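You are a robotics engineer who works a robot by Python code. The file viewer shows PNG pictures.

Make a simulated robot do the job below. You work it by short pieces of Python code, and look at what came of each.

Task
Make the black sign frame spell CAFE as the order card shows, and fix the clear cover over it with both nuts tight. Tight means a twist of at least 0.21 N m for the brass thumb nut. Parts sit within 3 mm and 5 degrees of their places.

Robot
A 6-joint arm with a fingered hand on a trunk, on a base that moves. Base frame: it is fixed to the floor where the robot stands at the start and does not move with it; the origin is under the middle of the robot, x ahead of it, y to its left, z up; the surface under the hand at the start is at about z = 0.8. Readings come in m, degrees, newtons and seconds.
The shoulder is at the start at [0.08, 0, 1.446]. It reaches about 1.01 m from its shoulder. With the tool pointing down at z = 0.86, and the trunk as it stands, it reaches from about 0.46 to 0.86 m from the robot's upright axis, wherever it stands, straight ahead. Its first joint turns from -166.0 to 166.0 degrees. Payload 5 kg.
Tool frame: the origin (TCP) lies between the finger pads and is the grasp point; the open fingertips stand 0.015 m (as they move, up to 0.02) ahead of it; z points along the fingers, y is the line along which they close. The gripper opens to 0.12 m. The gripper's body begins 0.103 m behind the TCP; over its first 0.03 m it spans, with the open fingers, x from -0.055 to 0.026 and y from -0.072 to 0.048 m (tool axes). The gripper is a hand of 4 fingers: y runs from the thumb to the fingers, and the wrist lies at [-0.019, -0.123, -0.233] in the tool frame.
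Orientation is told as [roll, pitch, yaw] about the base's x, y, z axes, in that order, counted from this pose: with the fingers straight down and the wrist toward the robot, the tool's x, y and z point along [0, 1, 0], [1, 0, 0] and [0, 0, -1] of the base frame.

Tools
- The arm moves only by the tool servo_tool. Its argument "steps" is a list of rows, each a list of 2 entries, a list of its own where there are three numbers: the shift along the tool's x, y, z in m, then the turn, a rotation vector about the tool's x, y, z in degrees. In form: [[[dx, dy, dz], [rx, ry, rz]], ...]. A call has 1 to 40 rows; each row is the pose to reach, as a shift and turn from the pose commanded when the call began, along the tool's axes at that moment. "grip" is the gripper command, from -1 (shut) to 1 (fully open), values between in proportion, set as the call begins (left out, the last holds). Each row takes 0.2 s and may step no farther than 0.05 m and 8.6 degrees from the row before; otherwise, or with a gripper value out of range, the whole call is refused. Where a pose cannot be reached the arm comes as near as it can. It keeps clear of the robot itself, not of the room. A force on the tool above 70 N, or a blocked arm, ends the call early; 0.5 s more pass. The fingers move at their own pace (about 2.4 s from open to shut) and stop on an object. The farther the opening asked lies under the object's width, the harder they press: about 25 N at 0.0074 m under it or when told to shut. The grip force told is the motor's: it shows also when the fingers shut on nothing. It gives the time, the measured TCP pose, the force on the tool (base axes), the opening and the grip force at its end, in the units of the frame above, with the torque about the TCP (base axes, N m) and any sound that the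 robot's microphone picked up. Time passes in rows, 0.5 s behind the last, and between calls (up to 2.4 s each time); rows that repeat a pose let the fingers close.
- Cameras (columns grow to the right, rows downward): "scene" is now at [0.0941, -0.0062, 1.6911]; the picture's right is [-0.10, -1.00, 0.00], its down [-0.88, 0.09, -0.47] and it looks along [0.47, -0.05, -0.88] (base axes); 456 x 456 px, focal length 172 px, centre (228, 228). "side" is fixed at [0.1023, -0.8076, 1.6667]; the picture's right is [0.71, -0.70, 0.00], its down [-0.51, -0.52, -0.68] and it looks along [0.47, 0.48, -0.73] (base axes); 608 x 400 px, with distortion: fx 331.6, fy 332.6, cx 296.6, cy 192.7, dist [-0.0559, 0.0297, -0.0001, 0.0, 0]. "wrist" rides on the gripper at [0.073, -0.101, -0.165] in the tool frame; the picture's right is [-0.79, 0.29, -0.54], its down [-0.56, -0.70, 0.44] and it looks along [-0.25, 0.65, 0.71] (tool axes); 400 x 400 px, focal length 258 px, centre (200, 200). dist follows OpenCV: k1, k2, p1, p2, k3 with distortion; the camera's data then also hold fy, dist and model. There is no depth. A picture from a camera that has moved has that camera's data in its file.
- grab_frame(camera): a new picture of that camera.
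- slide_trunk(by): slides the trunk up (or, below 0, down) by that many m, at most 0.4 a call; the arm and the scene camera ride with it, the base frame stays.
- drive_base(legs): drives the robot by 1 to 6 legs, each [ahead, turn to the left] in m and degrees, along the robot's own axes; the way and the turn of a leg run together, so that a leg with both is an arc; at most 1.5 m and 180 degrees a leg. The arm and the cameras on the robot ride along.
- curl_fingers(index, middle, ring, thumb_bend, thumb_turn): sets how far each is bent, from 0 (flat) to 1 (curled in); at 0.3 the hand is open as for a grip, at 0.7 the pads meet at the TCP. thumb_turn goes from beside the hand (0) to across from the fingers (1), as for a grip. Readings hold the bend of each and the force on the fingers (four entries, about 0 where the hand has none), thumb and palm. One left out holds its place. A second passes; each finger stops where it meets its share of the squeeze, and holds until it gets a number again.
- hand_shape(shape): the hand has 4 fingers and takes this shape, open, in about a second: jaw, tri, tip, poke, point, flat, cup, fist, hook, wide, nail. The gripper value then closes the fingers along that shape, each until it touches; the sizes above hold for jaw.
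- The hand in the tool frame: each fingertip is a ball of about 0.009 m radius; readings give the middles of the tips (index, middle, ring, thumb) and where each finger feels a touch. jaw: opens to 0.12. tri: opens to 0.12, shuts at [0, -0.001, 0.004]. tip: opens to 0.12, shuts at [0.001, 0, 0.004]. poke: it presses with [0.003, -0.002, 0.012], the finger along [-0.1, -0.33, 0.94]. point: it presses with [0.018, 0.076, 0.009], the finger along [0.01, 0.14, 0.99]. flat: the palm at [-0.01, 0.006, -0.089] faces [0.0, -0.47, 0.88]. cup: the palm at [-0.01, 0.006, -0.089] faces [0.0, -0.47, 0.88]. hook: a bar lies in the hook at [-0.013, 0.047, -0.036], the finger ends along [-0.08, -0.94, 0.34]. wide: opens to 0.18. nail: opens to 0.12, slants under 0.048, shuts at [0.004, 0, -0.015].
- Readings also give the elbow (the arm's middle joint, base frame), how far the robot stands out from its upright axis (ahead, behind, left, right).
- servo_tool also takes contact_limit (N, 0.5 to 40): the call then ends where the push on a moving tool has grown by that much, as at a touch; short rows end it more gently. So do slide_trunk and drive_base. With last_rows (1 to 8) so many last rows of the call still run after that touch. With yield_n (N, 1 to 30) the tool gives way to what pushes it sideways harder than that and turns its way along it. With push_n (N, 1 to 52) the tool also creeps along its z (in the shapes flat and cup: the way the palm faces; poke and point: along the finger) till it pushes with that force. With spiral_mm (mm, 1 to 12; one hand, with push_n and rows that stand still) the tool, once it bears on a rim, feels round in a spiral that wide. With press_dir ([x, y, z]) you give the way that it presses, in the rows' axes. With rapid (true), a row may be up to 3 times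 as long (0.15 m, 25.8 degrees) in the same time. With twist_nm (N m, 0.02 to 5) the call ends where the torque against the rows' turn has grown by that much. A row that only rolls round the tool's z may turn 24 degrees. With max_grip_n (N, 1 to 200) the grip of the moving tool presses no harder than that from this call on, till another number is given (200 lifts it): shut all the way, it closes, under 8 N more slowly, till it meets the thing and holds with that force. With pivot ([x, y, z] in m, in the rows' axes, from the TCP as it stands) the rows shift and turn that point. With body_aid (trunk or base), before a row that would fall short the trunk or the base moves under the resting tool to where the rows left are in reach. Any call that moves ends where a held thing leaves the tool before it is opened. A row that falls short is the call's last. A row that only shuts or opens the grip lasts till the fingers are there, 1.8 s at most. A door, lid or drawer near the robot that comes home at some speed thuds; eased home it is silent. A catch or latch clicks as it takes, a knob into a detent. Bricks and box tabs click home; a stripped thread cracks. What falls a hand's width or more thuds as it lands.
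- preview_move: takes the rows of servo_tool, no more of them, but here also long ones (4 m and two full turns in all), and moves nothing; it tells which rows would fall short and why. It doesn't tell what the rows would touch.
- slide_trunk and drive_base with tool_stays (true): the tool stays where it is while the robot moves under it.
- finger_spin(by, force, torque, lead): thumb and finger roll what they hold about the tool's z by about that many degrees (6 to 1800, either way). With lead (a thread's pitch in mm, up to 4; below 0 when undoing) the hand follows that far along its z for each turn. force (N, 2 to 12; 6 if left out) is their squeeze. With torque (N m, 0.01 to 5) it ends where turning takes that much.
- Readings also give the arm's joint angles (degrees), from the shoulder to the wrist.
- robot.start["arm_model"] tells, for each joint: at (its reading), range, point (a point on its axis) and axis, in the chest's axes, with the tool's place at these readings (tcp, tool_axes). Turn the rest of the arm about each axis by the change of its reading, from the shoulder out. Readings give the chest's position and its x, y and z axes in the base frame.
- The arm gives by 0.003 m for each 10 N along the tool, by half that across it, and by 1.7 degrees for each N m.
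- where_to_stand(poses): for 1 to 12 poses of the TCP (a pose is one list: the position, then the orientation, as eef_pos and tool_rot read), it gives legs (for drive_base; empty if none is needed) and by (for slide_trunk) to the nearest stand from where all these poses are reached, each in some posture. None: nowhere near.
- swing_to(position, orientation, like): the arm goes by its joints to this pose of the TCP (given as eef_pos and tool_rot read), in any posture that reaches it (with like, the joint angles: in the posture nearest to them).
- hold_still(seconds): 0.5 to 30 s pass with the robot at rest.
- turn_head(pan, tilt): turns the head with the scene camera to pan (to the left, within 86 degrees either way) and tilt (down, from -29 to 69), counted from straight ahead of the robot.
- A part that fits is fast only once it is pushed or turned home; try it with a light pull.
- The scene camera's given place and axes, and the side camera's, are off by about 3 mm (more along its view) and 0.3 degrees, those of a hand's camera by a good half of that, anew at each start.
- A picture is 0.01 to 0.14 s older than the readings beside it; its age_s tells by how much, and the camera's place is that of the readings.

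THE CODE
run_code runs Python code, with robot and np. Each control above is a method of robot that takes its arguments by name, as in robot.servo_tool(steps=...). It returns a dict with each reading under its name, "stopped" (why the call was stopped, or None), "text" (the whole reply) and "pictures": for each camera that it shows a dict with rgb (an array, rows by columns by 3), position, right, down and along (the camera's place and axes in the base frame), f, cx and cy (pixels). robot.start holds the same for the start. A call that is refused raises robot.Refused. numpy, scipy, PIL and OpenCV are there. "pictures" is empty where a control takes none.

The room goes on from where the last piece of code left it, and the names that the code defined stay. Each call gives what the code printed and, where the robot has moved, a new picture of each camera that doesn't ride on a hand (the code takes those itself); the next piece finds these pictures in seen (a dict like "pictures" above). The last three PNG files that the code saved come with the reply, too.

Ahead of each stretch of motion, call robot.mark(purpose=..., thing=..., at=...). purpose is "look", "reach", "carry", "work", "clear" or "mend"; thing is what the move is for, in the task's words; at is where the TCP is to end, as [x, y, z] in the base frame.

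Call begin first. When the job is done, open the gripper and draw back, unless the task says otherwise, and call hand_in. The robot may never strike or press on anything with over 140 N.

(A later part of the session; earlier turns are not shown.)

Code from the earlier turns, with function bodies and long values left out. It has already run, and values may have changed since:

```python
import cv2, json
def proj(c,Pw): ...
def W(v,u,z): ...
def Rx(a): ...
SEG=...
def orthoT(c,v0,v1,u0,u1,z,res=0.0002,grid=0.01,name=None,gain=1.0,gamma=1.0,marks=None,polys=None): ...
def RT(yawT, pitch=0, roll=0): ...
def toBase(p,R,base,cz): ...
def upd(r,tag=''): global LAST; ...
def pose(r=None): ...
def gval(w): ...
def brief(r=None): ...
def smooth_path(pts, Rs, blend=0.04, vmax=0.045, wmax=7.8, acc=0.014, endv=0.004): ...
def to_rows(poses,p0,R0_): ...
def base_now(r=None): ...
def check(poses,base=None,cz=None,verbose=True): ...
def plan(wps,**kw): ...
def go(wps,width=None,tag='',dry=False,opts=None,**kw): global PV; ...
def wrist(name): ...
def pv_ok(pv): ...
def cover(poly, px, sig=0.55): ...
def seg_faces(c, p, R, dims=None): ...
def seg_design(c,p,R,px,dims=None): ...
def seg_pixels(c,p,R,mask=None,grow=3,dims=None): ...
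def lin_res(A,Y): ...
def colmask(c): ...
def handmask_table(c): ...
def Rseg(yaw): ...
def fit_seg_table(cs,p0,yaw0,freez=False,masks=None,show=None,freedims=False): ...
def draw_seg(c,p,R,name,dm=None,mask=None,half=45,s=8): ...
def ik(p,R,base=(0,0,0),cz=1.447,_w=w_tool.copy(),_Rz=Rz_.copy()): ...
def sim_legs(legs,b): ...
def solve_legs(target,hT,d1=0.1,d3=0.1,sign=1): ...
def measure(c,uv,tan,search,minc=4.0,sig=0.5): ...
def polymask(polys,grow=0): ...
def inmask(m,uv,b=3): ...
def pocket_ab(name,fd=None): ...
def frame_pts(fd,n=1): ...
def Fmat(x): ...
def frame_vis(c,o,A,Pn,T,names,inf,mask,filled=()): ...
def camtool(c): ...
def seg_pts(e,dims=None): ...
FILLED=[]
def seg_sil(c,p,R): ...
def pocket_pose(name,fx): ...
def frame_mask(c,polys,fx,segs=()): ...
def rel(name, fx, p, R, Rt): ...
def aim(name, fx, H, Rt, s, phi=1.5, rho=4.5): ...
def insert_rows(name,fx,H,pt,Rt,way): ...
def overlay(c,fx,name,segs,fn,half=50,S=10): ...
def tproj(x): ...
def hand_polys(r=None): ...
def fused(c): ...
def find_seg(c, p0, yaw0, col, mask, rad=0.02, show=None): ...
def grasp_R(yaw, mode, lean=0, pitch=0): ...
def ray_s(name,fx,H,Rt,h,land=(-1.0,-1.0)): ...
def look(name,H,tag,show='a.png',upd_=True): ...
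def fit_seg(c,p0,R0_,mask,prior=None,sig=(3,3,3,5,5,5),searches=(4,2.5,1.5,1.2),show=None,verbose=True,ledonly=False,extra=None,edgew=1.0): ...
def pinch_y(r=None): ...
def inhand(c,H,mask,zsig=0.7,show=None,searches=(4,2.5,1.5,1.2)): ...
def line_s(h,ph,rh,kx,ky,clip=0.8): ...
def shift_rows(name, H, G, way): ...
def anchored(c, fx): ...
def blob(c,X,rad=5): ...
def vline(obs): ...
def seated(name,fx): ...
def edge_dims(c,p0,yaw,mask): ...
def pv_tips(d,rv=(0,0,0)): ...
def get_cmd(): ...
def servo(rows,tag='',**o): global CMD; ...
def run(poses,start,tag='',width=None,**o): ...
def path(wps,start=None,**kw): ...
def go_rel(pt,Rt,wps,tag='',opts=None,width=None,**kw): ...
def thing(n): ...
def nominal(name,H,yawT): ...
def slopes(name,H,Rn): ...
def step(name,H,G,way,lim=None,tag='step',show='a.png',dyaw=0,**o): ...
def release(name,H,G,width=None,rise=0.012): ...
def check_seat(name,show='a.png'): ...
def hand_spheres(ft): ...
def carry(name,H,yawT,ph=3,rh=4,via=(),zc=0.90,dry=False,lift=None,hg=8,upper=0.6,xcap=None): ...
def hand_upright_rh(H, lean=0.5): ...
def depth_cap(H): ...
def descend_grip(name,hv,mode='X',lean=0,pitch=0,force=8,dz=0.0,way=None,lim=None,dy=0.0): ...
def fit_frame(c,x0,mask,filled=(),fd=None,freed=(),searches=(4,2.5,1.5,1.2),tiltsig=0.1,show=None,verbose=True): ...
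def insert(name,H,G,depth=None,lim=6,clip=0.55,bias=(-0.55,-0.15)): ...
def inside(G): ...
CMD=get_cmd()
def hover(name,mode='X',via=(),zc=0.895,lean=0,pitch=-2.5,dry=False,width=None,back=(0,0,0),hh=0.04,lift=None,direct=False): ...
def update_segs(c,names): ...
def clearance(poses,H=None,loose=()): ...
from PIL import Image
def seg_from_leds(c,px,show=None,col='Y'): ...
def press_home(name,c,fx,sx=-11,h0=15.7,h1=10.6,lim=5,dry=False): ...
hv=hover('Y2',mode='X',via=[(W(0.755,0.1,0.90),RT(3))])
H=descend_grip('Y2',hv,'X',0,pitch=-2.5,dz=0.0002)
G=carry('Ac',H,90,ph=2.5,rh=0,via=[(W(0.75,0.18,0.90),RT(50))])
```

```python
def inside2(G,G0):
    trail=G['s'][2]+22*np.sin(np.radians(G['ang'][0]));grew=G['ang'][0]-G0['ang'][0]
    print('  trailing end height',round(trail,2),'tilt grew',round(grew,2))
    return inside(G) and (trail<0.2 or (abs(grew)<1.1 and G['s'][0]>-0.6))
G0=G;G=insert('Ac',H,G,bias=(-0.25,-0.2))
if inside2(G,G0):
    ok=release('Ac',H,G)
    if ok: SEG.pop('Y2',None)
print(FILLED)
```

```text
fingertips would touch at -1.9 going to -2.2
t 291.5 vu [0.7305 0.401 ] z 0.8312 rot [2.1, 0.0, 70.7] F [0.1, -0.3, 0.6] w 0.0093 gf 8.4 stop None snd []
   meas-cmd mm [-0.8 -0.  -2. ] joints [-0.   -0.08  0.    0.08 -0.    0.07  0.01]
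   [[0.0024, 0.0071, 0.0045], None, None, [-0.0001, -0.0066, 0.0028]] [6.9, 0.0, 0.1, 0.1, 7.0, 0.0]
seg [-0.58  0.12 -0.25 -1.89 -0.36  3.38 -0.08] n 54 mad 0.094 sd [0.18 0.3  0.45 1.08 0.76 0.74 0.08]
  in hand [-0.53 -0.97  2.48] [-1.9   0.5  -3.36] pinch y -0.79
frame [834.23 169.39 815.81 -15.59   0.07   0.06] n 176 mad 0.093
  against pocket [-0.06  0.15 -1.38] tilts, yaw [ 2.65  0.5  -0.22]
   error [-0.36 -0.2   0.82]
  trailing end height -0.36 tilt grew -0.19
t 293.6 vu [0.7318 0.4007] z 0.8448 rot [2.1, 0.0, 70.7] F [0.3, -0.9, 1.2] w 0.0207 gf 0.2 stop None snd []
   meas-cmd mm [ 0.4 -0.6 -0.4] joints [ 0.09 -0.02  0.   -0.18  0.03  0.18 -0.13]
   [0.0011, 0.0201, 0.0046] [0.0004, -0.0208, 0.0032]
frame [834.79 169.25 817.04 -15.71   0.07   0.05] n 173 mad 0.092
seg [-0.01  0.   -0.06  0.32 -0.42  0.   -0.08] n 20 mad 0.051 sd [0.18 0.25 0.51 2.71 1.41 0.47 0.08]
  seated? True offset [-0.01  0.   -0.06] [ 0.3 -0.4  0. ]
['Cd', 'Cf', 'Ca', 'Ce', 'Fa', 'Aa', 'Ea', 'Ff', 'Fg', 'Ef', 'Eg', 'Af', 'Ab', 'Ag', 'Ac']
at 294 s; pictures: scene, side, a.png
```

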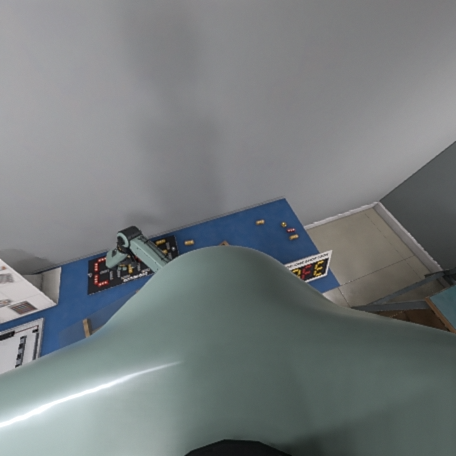

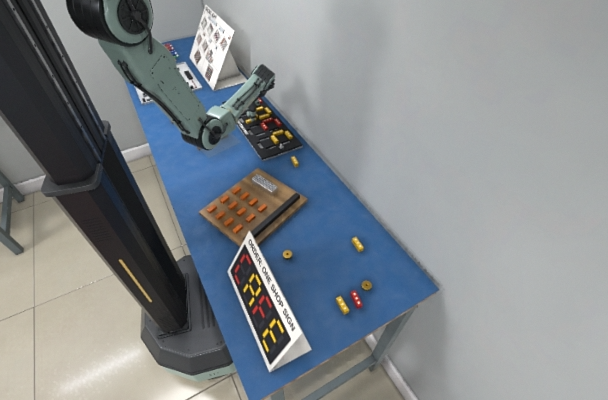

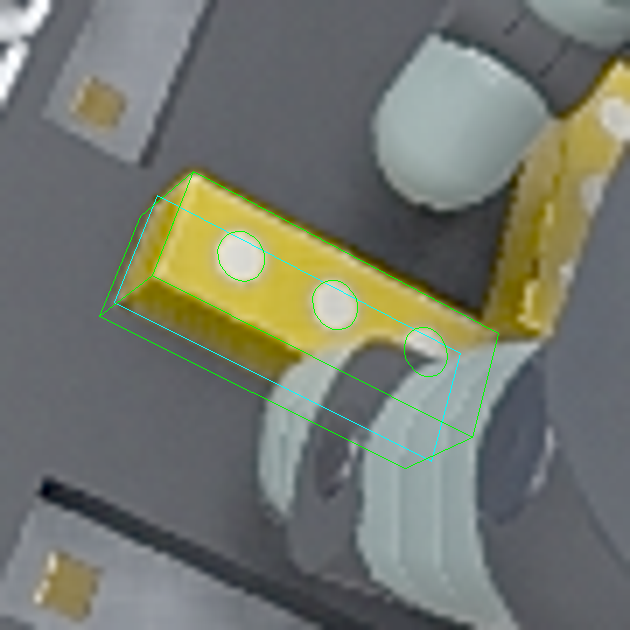

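```python
hv=hover('Y1',mode='X',via=[(W(0.755,0.24,0.90),RT(40))])
```

```text
clearance mm {'seg': 54.2, 'stud': 44.8, 'wall': 60.5, 'card': 196.4}
rows 18 j1 -46.0 -27.0 j6max 84.0 j4 85.0 119.0 rho 0.31 0.49 front rho 0.31 dmax 0.605
t 297.5 vu [0.7695 0.0859] z 0.8596 rot [-0.1, -2.5, -24.1] F [0.2, -0.6, -0.9] w 0.0286 gf 0.1 stop None snd []
   meas-cmd mm [-2.6  0.9 -0.2] joints [-0.09 -0.26  0.   -0.1  -0.19  0.3   0.23]
seg [ 1.71  0.05 -0.07  0.01  0.01  3.07 -0.06] n 67 mad 0.081 sd [0.13 0.21 0.37 0.1  0.1  0.37 0.08]
  found [ 0.7668 -0.1199  0.8181] -24.0 moved by [-0.8  0.6] 0.1
at 298 s; pictures: scene, side, b.png
```

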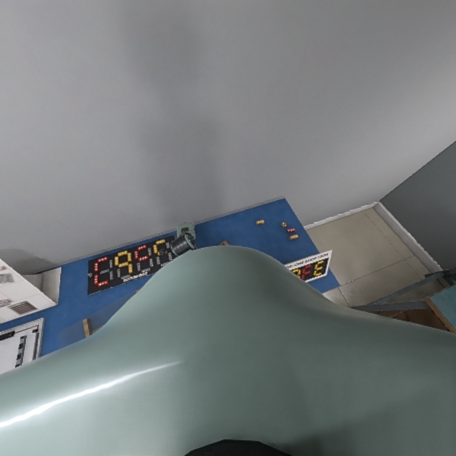

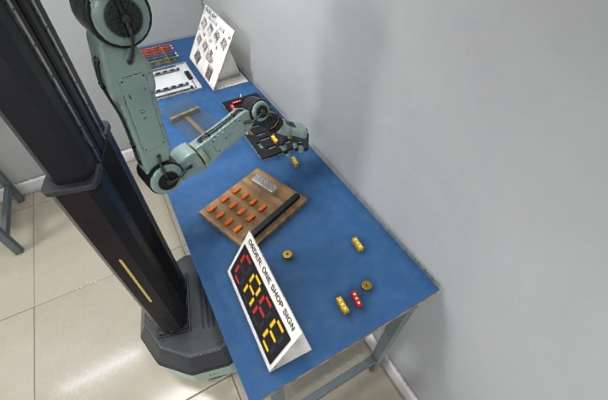

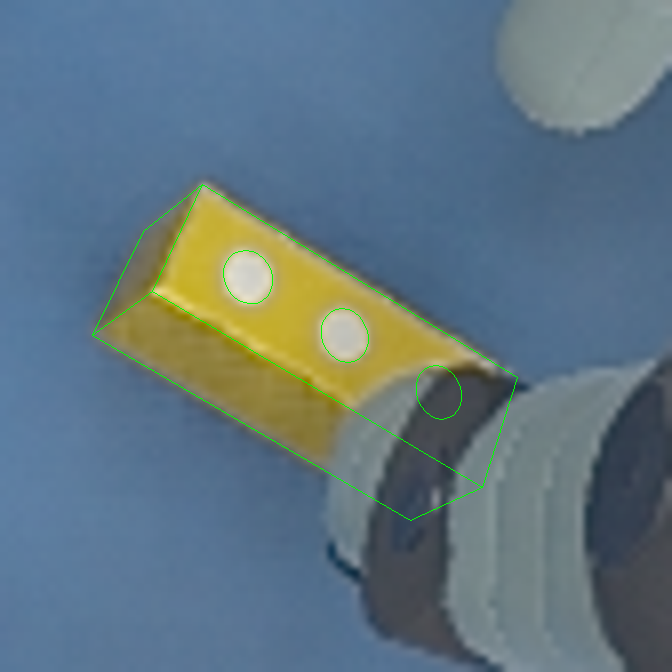

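```python
H=descend_grip('Y1',hv,'X',0,pitch=-2.5,dz=0.0)
print(depth_cap(H),hand_upright_rh(H))
if -3.2<depth_cap(H)<0.2:
    G=carry('Ae',H,90,ph=2.5,rh=0.5,via=[(W(0.75,0.27,0.90),RT(45))])
    print(depth_cap(H))
```

```text
rows 5 j1 -28.0 -28.0 j6max 67.0 j4 108.0 113.0 rho 0.309 0.309 front rho 0.309 dmax 0.504
t 298.8 vu [0.771  0.0848] z 0.8182 rot [-0.1, -2.5, -24.1] F [0.1, 0.1, 0.8] w 0.0286 gf 0.1 stop None snd []
   meas-cmd mm [-0.8  0.2 -2.4] joints [-0.19 -0.04  0.   -0.36 -0.44  0.22  0.47]
seg [-0.38 -0.93 -0.35  0.01  0.01 -0.04 -0.1 ] n 75 mad 0.078 sd [0.28 0.44 0.64 0.15 0.15 0.37 0.06]
  before closing: in tool [-0.41 -0.39  0.5 ] fused z 0.8182 cmd z 0.8202
t 300.3 vu [0.7711 0.0848] z 0.8184 rot [-0.1, -2.5, -24.1] F [0.0, 0.1, 0.0] w 0.0082 gf 7.9 stop None snd []
   meas-cmd mm [-0.7  0.2 -2.2] joints [-0.17 -0.04  0.   -0.27 -0.43  0.22  0.45]
   [0.0024, 0.0112, 0.0052] [-0.0001, -0.0172, 0.0037] [[0.0022, 0.0049, 0.0055], None, None, [0.0004, -0.0093, 0.0027]] [6.9, 0.1, 0.0, 0.0, 6.9, 0.0]
seg [-0.69 -0.12  0.16 -1.52  0.66  3.65 -0.08] n 54 mad 0.106 sd [0.19 0.31 0.44 1.12 0.94 0.77 0.08]
  in hand [-1.1  -2.59  0.64] [-1.53 -0.5  -3.67] pinch y -2.71
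-0.30060048876079726 -1.031600629771577
  clearance mm {'seg': 4.4, 'stud': 39.5, 'wall': 60.5, 'card': 196.0}
rows 22 j1 -52.0 -27.0 j6max 82.0 j4 74.0 120.0 rho 0.31 0.523 front rho 0.31 dmax 0.644
t 305.1 vu [0.7251 0.4626] z 0.8396 rot [3.0, -0.3, 70.7] F [-0.2, 1.1, -0.8] w 0.011 gf 7.7 stop None snd []
   meas-cmd mm [-1.1 -0.8 -0.6] joints [ 0.    0.05  0.   -0.33  0.05  0.04 -0.23]
  wanted [-3.02 -3.67  8.  ] slopes 0.38 0.52
seg [-0.47  0.01  0.26 -2.58 -0.98  3.31 -0.04] n 54 mad 0.098 sd [0.18 0.31 0.45 0.91 0.78 0.7  0.08]
  in hand [-0.88 -2.71  0.53] [-2.59  1.14 -3.26] pinch y -2.74
frame [835.37 168.42 816.04 -15.62  -0.03   0.  ] n 75 mad 0.122
  against pocket [-5.93 -3.41  7.68] tilts, yaw [ 4.24 -0.56 -0.15]
0.032391969489710404
at 305 s; pictures: scene, side, a.png
```

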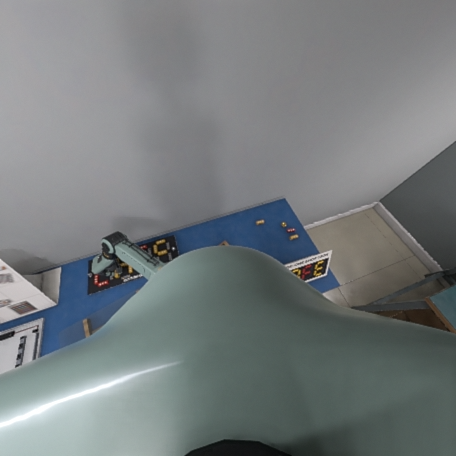

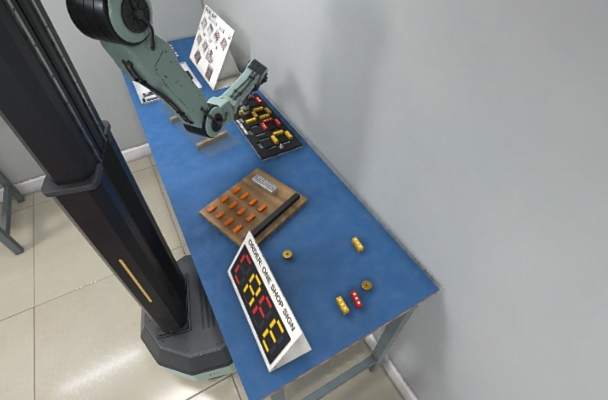

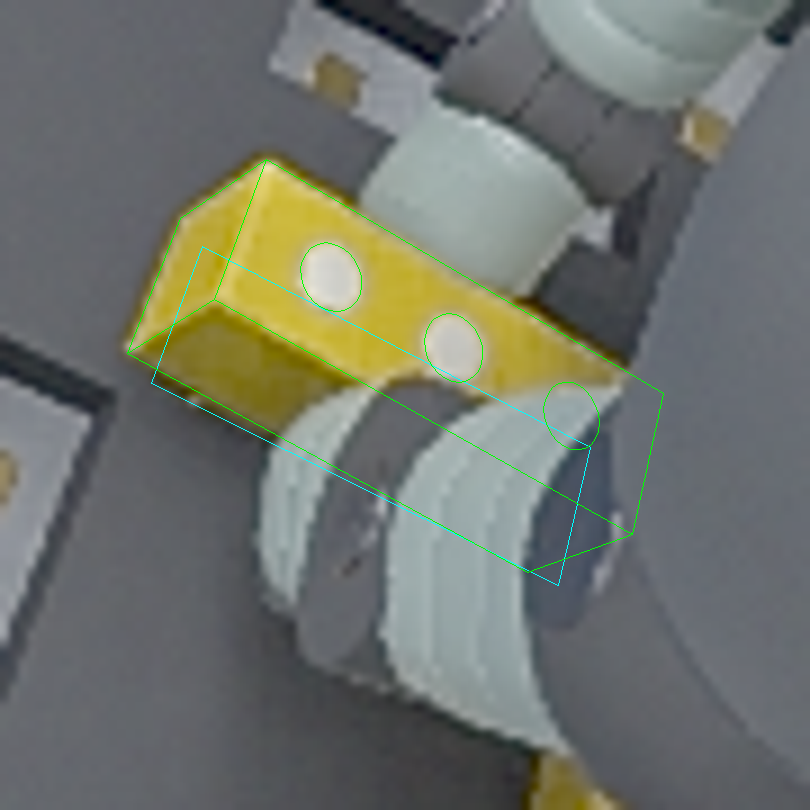

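```python
c=G['c'];im=cv2.resize(c['rgb'],None,fx=3,fy=3,interpolation=cv2.INTER_CUBIC).copy()
for dg in 'CAFE':
    for k in 'abcdefg':
        pc,ax,up=pocket_pose(dg+k,G['fx']);ay=np.cross(up,ax)
        pts=np.array([proj(c,pc+ax*sx*0.0224+ay*sy*0.0074) for sx,sy in ((1,1),(1,-1),(-1,-1),(-1,1))])
        if np.abs(pts).max()<1500: cv2.polylines(im,[np.round(pts*3).astype(np.int32)],True,(0,255,255),1)
Image.fromarray(im).save('w.png')
```

```text
at 305 s; pictures: w.png
```

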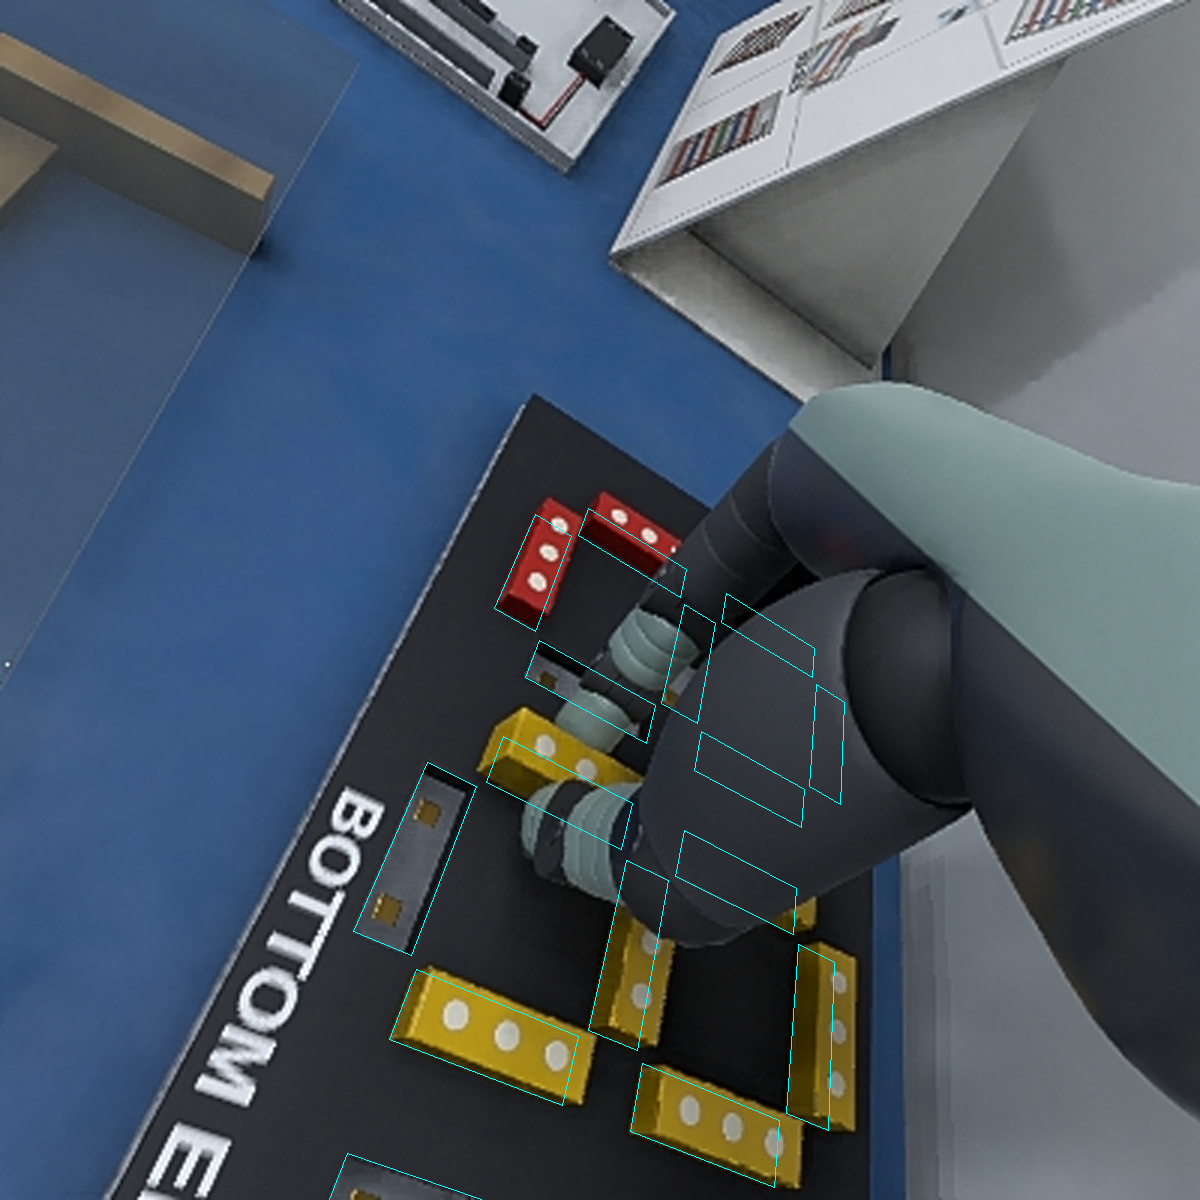

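```python
def insert_tilt(name,H,G,way,lim=6):
    rows=insert_rows(name,G['fx'],H,G['pt'],G['Rt'],way)
    r=servo(rows,'in '+name,contact_limit=lim);print('  ',r.get('touch'),r['finger forces'])
    G2=look(name,H,'in');print('   error',(G2['s']-way[-1][:3]).round(2));return G2
G0=dict(G);G0['ang']=np.array([1.3,-1,0])
G=insert_tilt('Ae',H,G,[(-2.4,-1.8,4.4,2.2,-1,2),(-1.1,-0.8,2.3,1.3,-1,1),(-0.3,-0.1,0.7,1.3,-1,1),(0.2,0.2,-0.9,1.3,-1,1)])
if inside2(G,G0):
    ok=release('Ae',H,G)
    if ok: SEG.pop('Y1',None)
print(FILLED)
```

```text
t 306.4 vu [0.7319 0.468 ] z 0.8333 rot [0.0, -1.1, 70.9] F [-1.9, 0.1, 4.6] w 0.011 gf 8.3 stop None snd []
   meas-cmd mm [0.8 0.7 1.6] joints [ 0.06  0.11  0.   -0.16  0.04 -0.03 -0.07]
   [[0.0028, 0.0052, 0.0047], None, None, [0.0011, -0.0099, 0.0024]] [7.4, 0.0, 0.1, 0.1, 7.4, 0.1]
seg [-0.15 -0.02  0.57 -2.97 -0.33  2.93 -0.04] n 54 mad 0.14 sd [0.18 0.31 0.45 0.95 0.77 0.75 0.09]
  in hand [-0.56 -2.67  0.23] [-2.98  0.46 -2.9 ] pinch y -2.78
frame [833.95 169.49 814.86 -15.63  -0.     0.02] n 74 mad 0.095
  against pocket [1.13 1.28 1.44] tilts, yaw [ 0.5  -1.45 -0.52]
   error [0.93 1.08 2.34]
  trailing end height 1.63 tilt grew -0.8
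['Cd', 'Cf', 'Ca', 'Ce', 'Fa', 'Aa', 'Ea', 'Ff', 'Fg', 'Ef', 'Eg', 'Af', 'Ab', 'Ag', 'Ac']
at 306 s; pictures: scene, side, a.png
```

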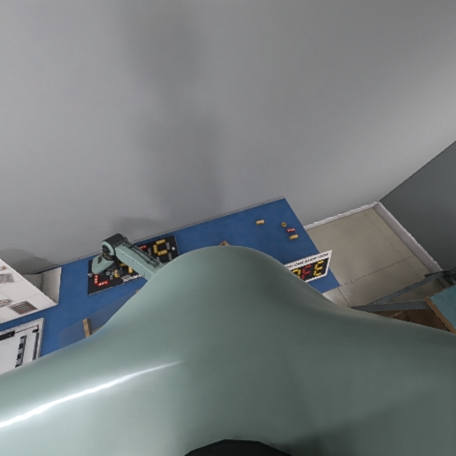

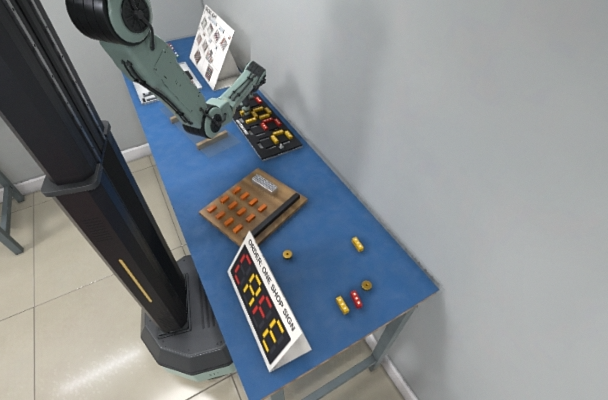

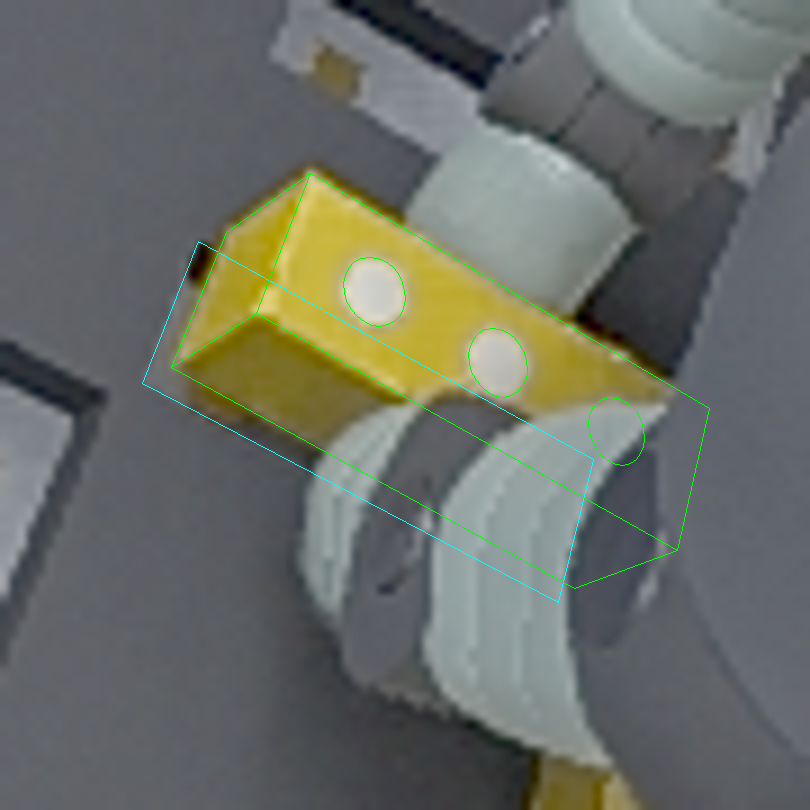

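```python
G0=G;G=step('Ae',H,G,[(-0.2,-0.1,1.4,2)],lim=8)
if inside2(G,G0):
    ok=release('Ae',H,G)
    if ok: SEG.pop('Y1',None)
print(FILLED)
```

```text
t 307.3 vu [0.7293 0.4661] z 0.832 rot [-0.1, -1.2, 70.8] F [-0.4, 0.9, 4.3] w 0.0111 gf 8.4 stop None snd []
   meas-cmd mm [-0.5  0.5  0.4] joints [-0.13  0.2   0.   -0.09  0.01  0.05  0.1 ]
   [[0.0021, 0.0051, 0.0049], None, None, [0.0007, -0.0092, 0.0034]] [8.4, 0.1, 0.1, 0.0, 8.0, 0.0]
seg [-0.51 -0.33  0.38 -3.56 -0.75  2.51 -0.1 ] n 54 mad 0.099 sd [0.18 0.31 0.46 1.02 0.76 0.76 0.08]
  in hand [-0.93 -2.37  0.43] [-3.56  0.87 -2.46] pinch y -2.32
frame [834.05 169.16 815.97 -15.63  -0.02   0.02] n 80 mad 0.139
  against pocket [0.72 1.01 1.58] tilts, yaw [ 0.9  -2.12 -0.99]
   error [0.92 1.11 0.18]
  trailing end height 1.93 tilt grew 0.4
['Cd', 'Cf', 'Ca', 'Ce', 'Fa', 'Aa', 'Ea', 'Ff', 'Fg', 'Ef', 'Eg', 'Af', 'Ab', 'Ag', 'Ac']
at 307 s; pictures: scene, side, a.png
```

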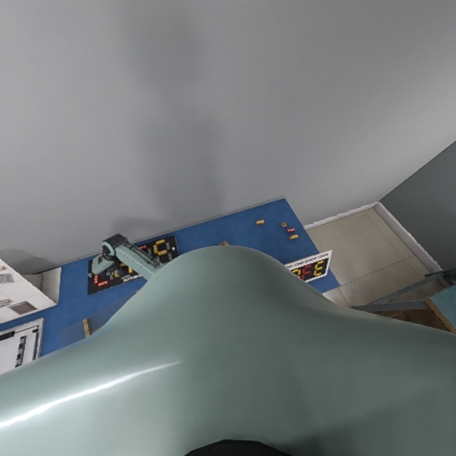

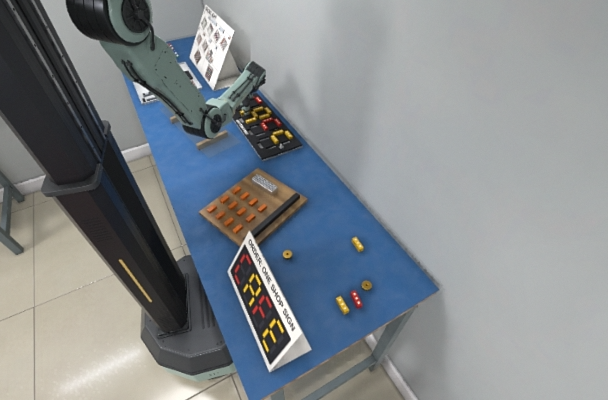

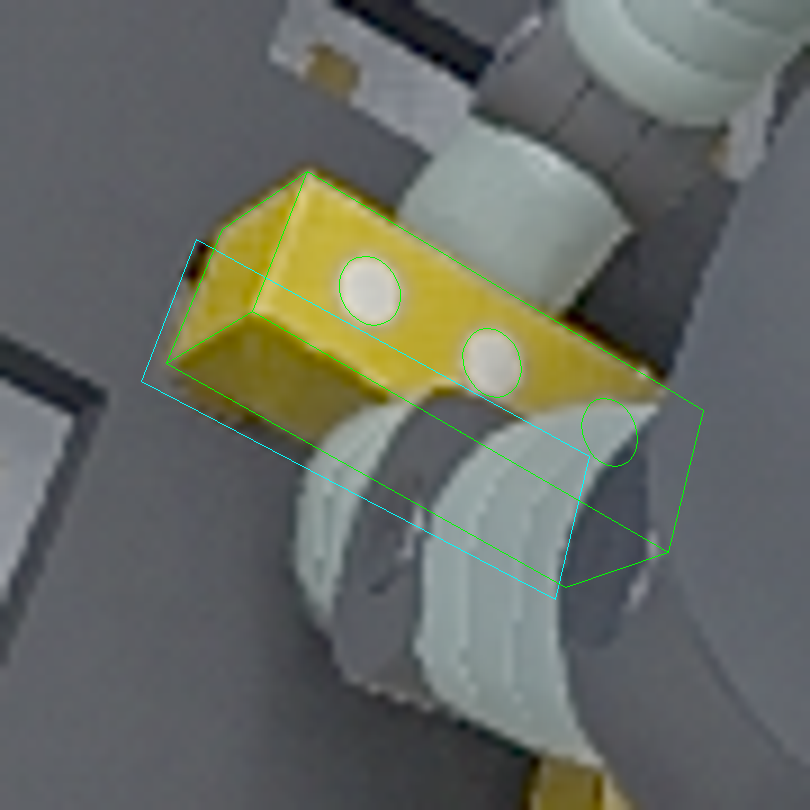

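```python
robot.mark(purpose='mend',thing='yellow segment caught on the rim of its pocket',at=[float(x) for x in CMD[0]])
G=step('Ae',H,G,[(G['s'][0]-0.1,G['s'][1]-0.1,G['s'][2]+2.6,2)])
```

```text
t 308.0 vu [0.7297 0.4654] z 0.8329 rot [0.0, -0.9, 70.8] F [0.1, -0.1, 0.2] w 0.0115 gf 7.9 stop None snd []
   meas-cmd mm [-0.2 -0.2 -1.3] joints [-0.14  0.09  0.   -0.47 -0.01  0.28 -0.05]
   [[0.0016, 0.0042, 0.0049], None, None, [0.0015, -0.0084, 0.0031]] [7.4, 0.0, 0.1, 0.0, 7.7, 0.1]
seg [-0.23 -0.05  0.63 -2.8  -0.06  3.   -0.08] n 55 mad 0.103 sd [0.18 0.31 0.45 0.88 0.78 0.7  0.08]
  in hand [-0.64 -2.64  0.17] [-2.8   0.2  -2.99] pinch y -2.89
frame [834.9  169.08 815.61 -15.67  -0.     0.03] n 79 mad 0.103
  against pocket [-0.56 -0.12  0.88] tilts, yaw [ 0.24 -1.19 -0.41]
   error [-1.18 -1.03 -3.31]
at 308 s; pictures: scene, side, a.png
```

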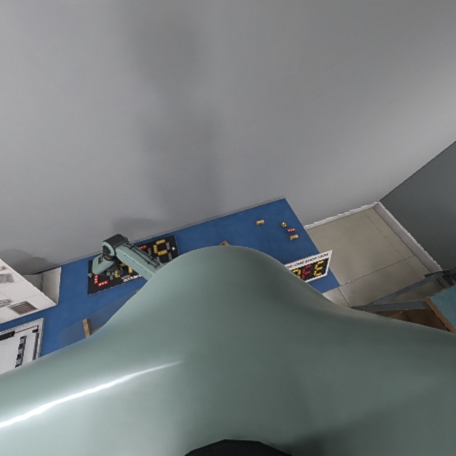

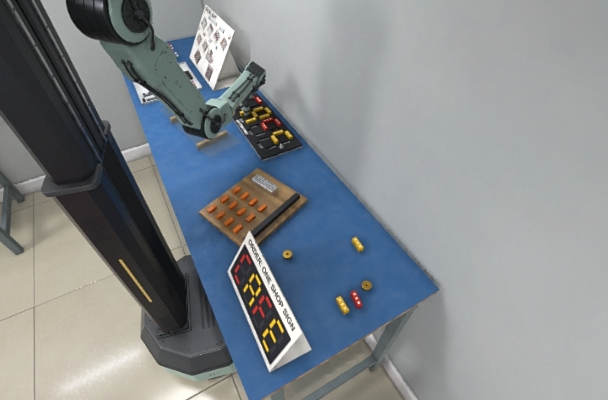

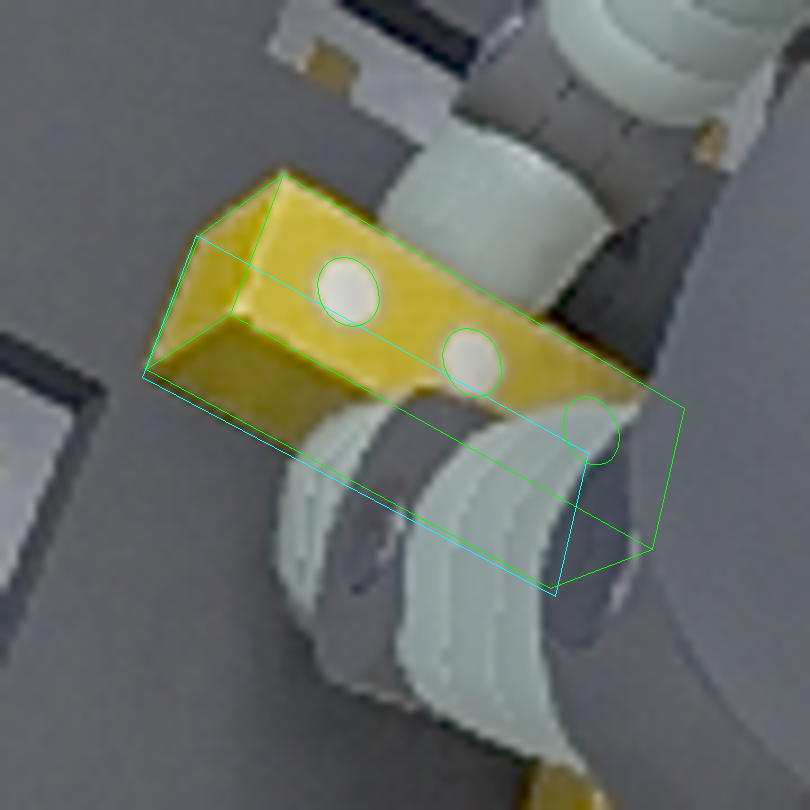

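```python
G0=G;G=step('Ae',H,G,[(-0.1,0.0,-1.3,2)],lim=6)
if inside2(G,G0):
    ok=release('Ae',H,G)
    if ok: SEG.pop('Y1',None)
print(FILLED)
```

```text
t 308.8 vu [0.7303 0.4667] z 0.8311 rot [0.1, -1.1, 70.8] F [0.2, -0.2, 2.4] w 0.0115 gf 8.1 stop None snd []
   meas-cmd mm [ 0.2  0.9 -0.9] joints [-0.06  0.07  0.   -0.32  0.01  0.21 -0.01]
   [[0.0026, 0.0069, 0.0065], None, None, [0.0014, -0.0087, 0.0032]] [9.2, 0.2, 0.1, 0.0, 8.2, 0.1]
seg [-0.39 -0.33  0.24 -2.64 -1.08  2.85 -0.06] n 55 mad 0.11 sd [0.18 0.31 0.45 1.06 0.76 0.73 0.08]
  in hand [-0.8  -2.38  0.57] [-2.65  1.21 -2.79] pinch y -2.35
frame [833.43 168.33 814.86 -15.68  -0.01   0.01] n 72 mad 0.092
  against pocket [ 0.22  0.23 -1.06] tilts, yaw [ 1.29 -1.12 -0.57]
   error [0.32 0.23 0.24]
  trailing end height -0.57 tilt grew 1.04
t 310.9 vu [0.7299 0.4665] z 0.8424 rot [0.0, -1.0, 70.8] F [-1.0, -0.2, -0.2] w 0.0225 gf 0.0 stop None snd []
   meas-cmd mm [-0.2  0.8 -1.6] joints [-0.16  0.07  0.   -0.28 -0.03  0.22  0.03]
   [0.0023, 0.0159, 0.0041] [-0.0004, -0.0194, 0.0026]
frame [833.81 168.24 814.78 -15.63   0.     0.01] n 77 mad 0.1
seg [ 0.02 -0.02 -0.44  0.42  0.22 -0.01 -0.09] n 15 mad 0.027 sd [0.2  0.25 0.52 2.76 1.6  0.47 0.09]
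  seated? True offset [ 0.02 -0.02 -0.44] [ 0.4  0.2 -0. ]
['Cd', 'Cf', 'Ca', 'Ce', 'Fa', 'Aa', 'Ea', 'Ff', 'Fg', 'Ef', 'Eg', 'Af', 'Ab', 'Ag', 'Ac', 'Ae']
at 311 s; pictures: scene, side, a.png
```

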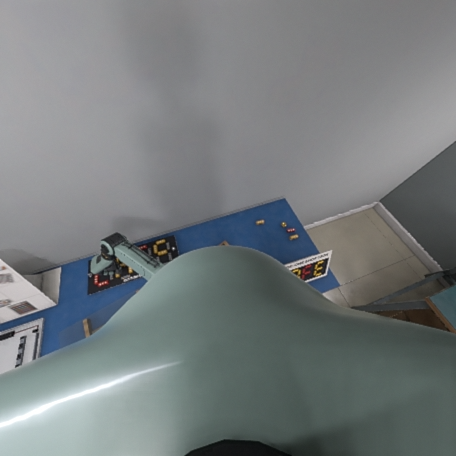

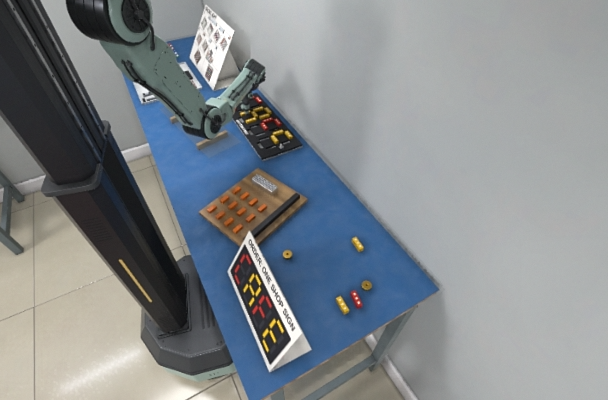

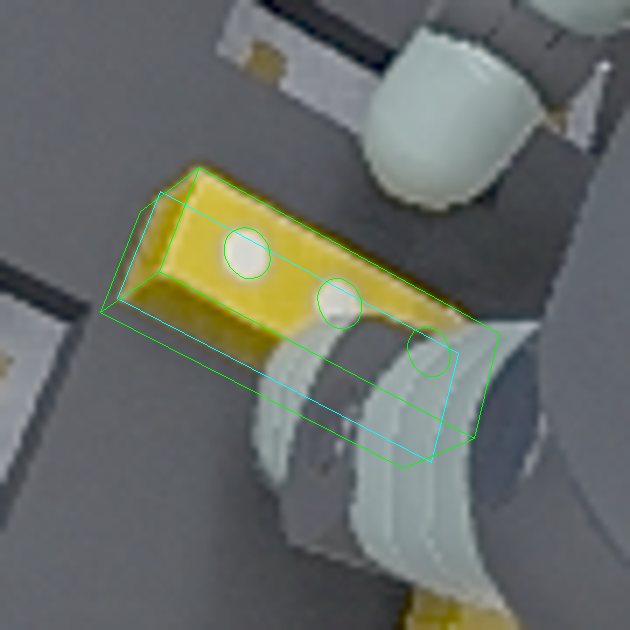

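```python
hv=hover('Y7',mode='X',via=[(W(0.755,0.03,0.90),RT(25))])
```

```text
clearance mm {'seg': 56.5, 'stud': 43.0, 'wall': 65.1, 'card': 47.1}
rows 23 j1 -53.0 38.0 j6max 83.0 j4 78.0 119.0 rho 0.319 0.518 front rho 0.319 dmax 0.629
t 315.9 vu [ 0.7555 -0.3385] z 0.8591 rot [0.1, -2.3, -19.3] F [-0.1, 0.1, -0.3] w 0.034 gf 0.1 stop None snd []
   meas-cmd mm [-1.6  1.  -0.7] joints [-0.01 -0.26  0.    0.31 -0.12 -0.16 -0.09]
seg [ 1.47  0.14 -0.05  0.01 -0.01  0.06 -0.05] n 66 mad 0.069 sd [0.14 0.21 0.37 0.1  0.1  0.4  0.08]
  found [ 0.6409 -0.5279  0.8181] -19.5 moved by [-0.6 -1.6] 0.1
at 316 s; pictures: scene, side, b.png
```

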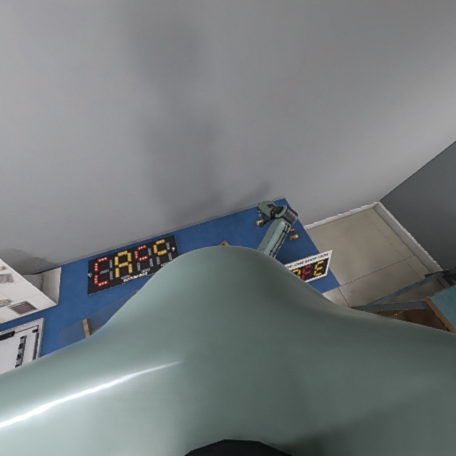

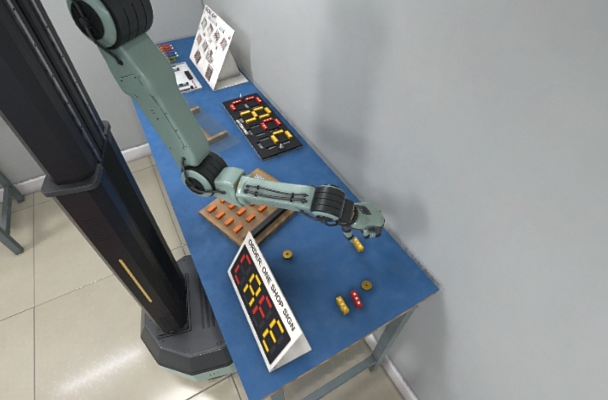

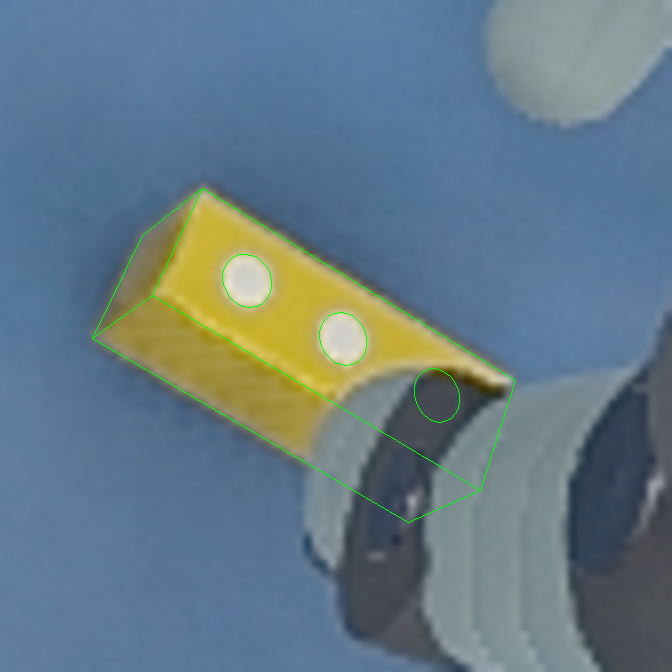

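```python
H=descend_grip('Y7',hv,'X',0,pitch=-2.5,dz=0.0003)
print(depth_cap(H),hand_upright_rh(H))
if -3.2<depth_cap(H)<0.2:
    G=carry('Ee',H,90,ph=2.0,rh=0.5,via=[(W(0.75,-0.03,0.90),RT(40))])
    print(depth_cap(H))
```

```text
rows 5 j1 38.0 38.0 j6max 74.0 j4 83.0 89.0 rho 0.464 0.465 front rho 0.464 dmax 0.612
t 317.2 vu [ 0.758  -0.3421] z 0.8193 rot [0.0, -2.3, -19.3] F [-0.8, 0.6, 0.2] w 0.034 gf 0.1 stop None snd []
   meas-cmd mm [ 0.5 -0.4 -1.6] joints [-0.13 -0.13  0.    0.07 -0.22  0.05  0.1 ]
seg [ 0.37  0.21  0.25  0.01 -0.02  0.16 -0.07] n 73 mad 0.074 sd [0.24 0.42 0.62 0.15 0.15 0.38 0.07]
  before closing: in tool [ 0.13 -1.21  1.21] fused z 0.8195 cmd z 0.8205
t 319.3 vu [ 0.7578 -0.3423] z 0.8191 rot [0.0, -2.3, -19.3] F [-0.1, 1.1, 0.3] w 0.0129 gf 7.9 stop None snd []
   meas-cmd mm [ 0.3 -0.6 -1.8] joints [-0.13 -0.12  0.   -0.05 -0.21  0.15 -0.01]
   [0.0019, 0.0126, 0.0045] [0.0003, -0.0147, 0.0025] [[0.0019, 0.0065, 0.0038], None, None, [0.0008, -0.007, 0.0028]] [6.9, 0.1, 0.0, 0.0, 6.9, 0.0]
seg [ 0.11 -0.15  0.2   2.13 -0.61  2.64 -0.07] n 53 mad 0.093 sd [0.17 0.29 0.43 0.92 0.78 0.77 0.09]
  in hand [ 0.24 -0.61  1.33] [ 2.13  0.72 -2.61] pinch y -0.77
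-1.7941348459307622 2.6270677690287174
  clearance mm {'seg': 4.3, 'stud': 39.9, 'wall': 63.8, 'card': 51.7}
rows 23 j1 -29.0 38.0 j6max 97.0 j4 85.0 114.0 rho 0.356 0.467 front rho 0.356 dmax 0.606
t 324.2 vu [0.7233 0.2624] z 0.84 rot [1.6, -3.9, 71.6] F [-0.3, -0.7, -0.1] w 0.0117 gf 8.2 stop None snd []
   meas-cmd mm [-1.6  2.2 -0.8] joints [-0.29 -0.12  0.   -0.08 -0.02  0.17  0.41]
  wanted [-3.24 -4.47  8.  ] slopes 0.41 0.62
seg [-0.   -0.08  0.06  0.67 -0.71  2.81 -0.08] n 53 mad 0.098 sd [0.17 0.3  0.44 0.97 0.76 0.78 0.08]
  in hand [ 0.13 -0.68  1.47] [ 0.66  0.83 -2.78] pinch y -0.74
frame [833.29 168.57 815.85 -15.64   0.12   0.07] n 229 mad 0.077
  against pocket [-5.75 -2.41  6.54] tilts, yaw [ 2.25 -0.83  0.09]
-2.007893676385356
at 324 s; pictures: scene, side, a.png
```

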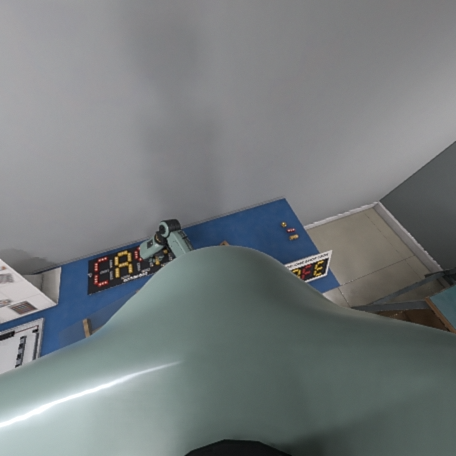

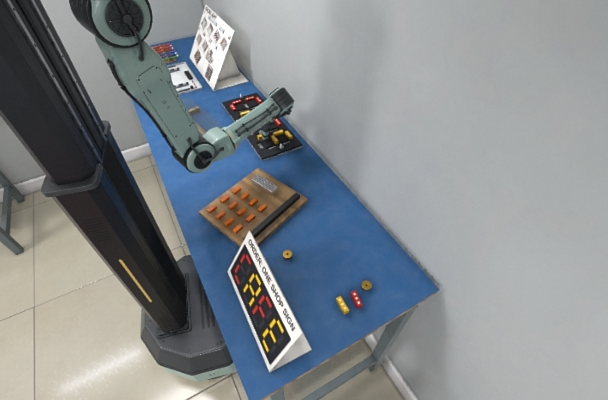

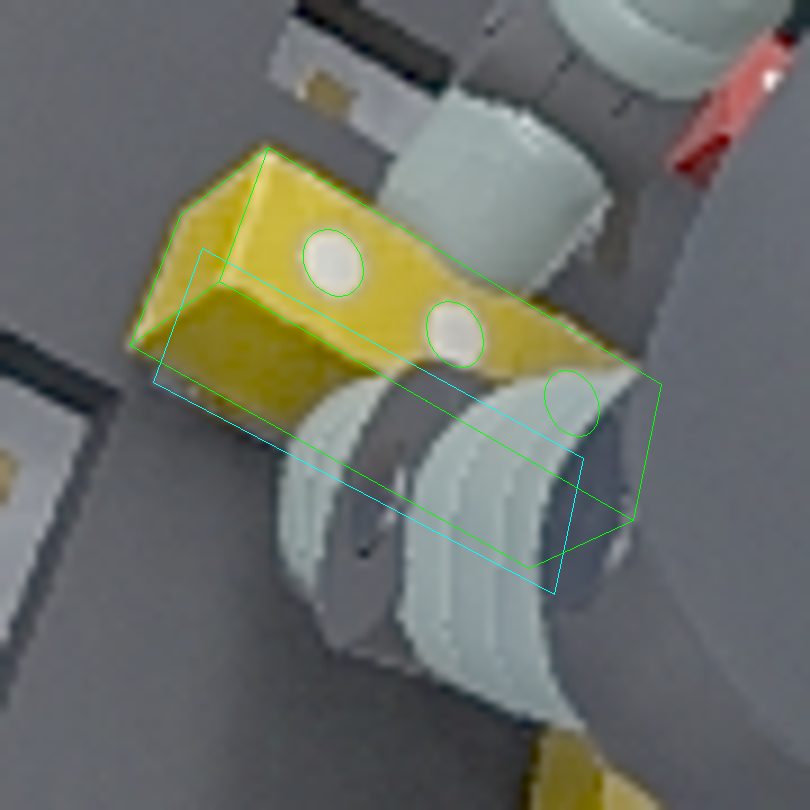

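```python
G0=G;G=insert('Ee',H,G,bias=(-0.4,-0.3))
if inside2(G,G0):
    ok=release('Ee',H,G)
    if ok: SEG.pop('Y7',None)
print(FILLED)
```

```text
fingertips would touch at -2.0 going to -2.2
t 325.5 vu [0.7327 0.2636] z 0.8327 rot [1.5, -3.9, 71.5] F [-2.1, -0.3, 3.0] w 0.0114 gf 8.1 stop None snd []
   meas-cmd mm [ 1.3 -0.1  0.6] joints [-0.16 -0.02  0.   -0.   -0.06  0.08  0.27]
   [[0.0018, 0.0074, 0.0033], None, None, [0.0004, -0.0071, 0.0036]] [7.5, 0.1, 0.0, 0.1, 8.4, 0.0]
seg [ 0.85 -0.65  0.24  1.91  7.09  0.63 -0.06] n 53 mad 0.109 sd [0.17 0.29 0.43 1.56 0.73 0.74 0.08]
  in hand [ 0.99 -0.1   1.31] [ 1.92 -7.06 -0.92] pinch y -0.42
frame [833.71 168.18 815.74 -15.64   0.04   0.09] n 239 mad 0.076
  against pocket [ 2.63 -0.45 -0.69] tilts, yaw [-5.6   0.53 -2.18]
   error [ 2.48 -0.7   1.51]
  trailing end height -2.84 tilt grew -7.85
['Cd', 'Cf', 'Ca', 'Ce', 'Fa', 'Aa', 'Ea', 'Ff', 'Fg', 'Ef', 'Eg', 'Af', 'Ab', 'Ag', 'Ac', 'Ae']
at 326 s; pictures: scene, side, a.png
```

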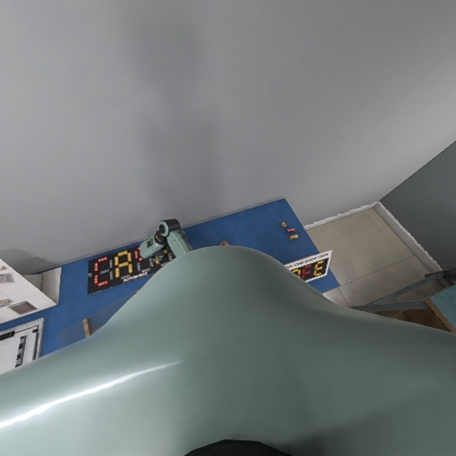

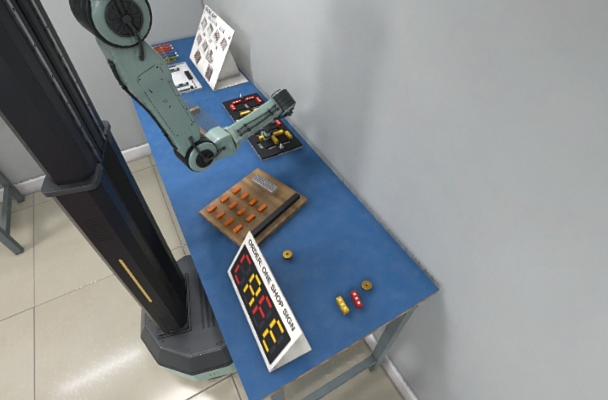

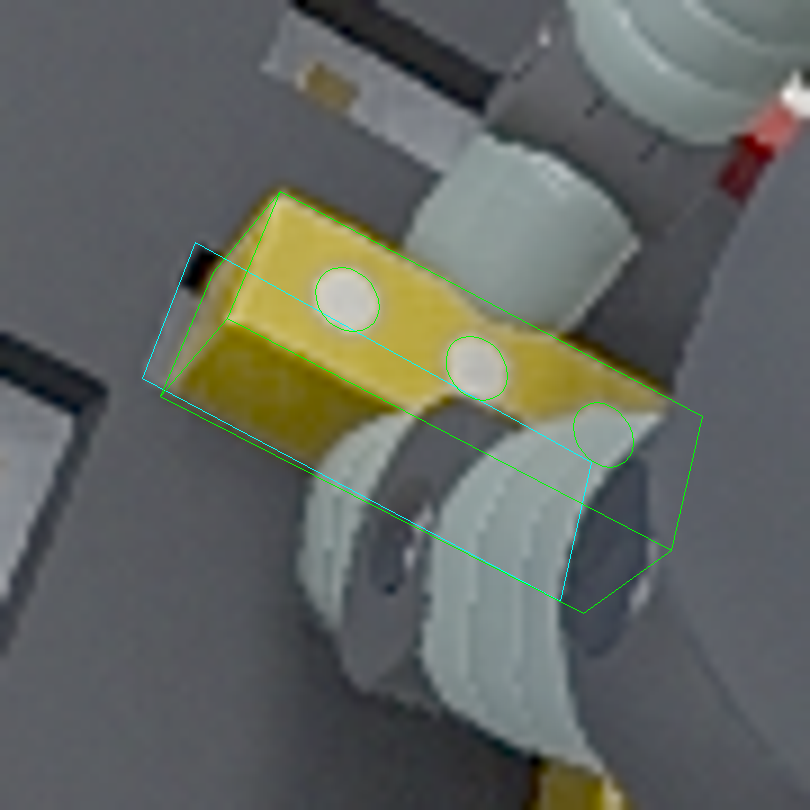

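```python
robot.mark(purpose='mend',thing='yellow segment caught on the rim of its pocket',at=[float(x) for x in CMD[0]])
s=G['s'];G=step('Ee',H,G,[(s[0]-0.8,s[1]+0.1,s[2]+1.6,1),(s[0]-3.0,s[1]+0.3,s[2]+1.8,2)],lim=6)
```

```text
t 326.5 vu [0.7285 0.2634] z 0.8334 rot [1.7, -3.9, 71.5] F [1.8, 0.9, -0.1] w 0.0114 gf 7.4 stop None snd []
   meas-cmd mm [ 0.1 -0.3 -0.5] joints [-0.    0.03  0.   -0.16 -0.01  0.01  0.19]
   [[0.002, 0.0068, 0.0045], None, None, [0.0012, -0.0065, 0.003]] [7.4, 0.1, 0.0, 0.0, 7.2, 0.1]
seg [ 0.16 -0.74  0.11  1.2   2.14  2.26 -0.05] n 53 mad 0.076 sd [0.17 0.29 0.43 0.92 0.73 0.72 0.08]
  in hand [ 0.3  -0.02  1.45] [ 1.2  -2.05 -2.35] pinch y -0.12
frame [833.95 169.48 815.56 -15.64   0.12   0.07] n 240 mad 0.08
  against pocket [-0.41 -0.41  0.06] tilts, yaw [-0.66 -0.26 -0.53]
   error [-0.04 -0.26 -1.05]
at 326 s; pictures: scene, side, a.png
```

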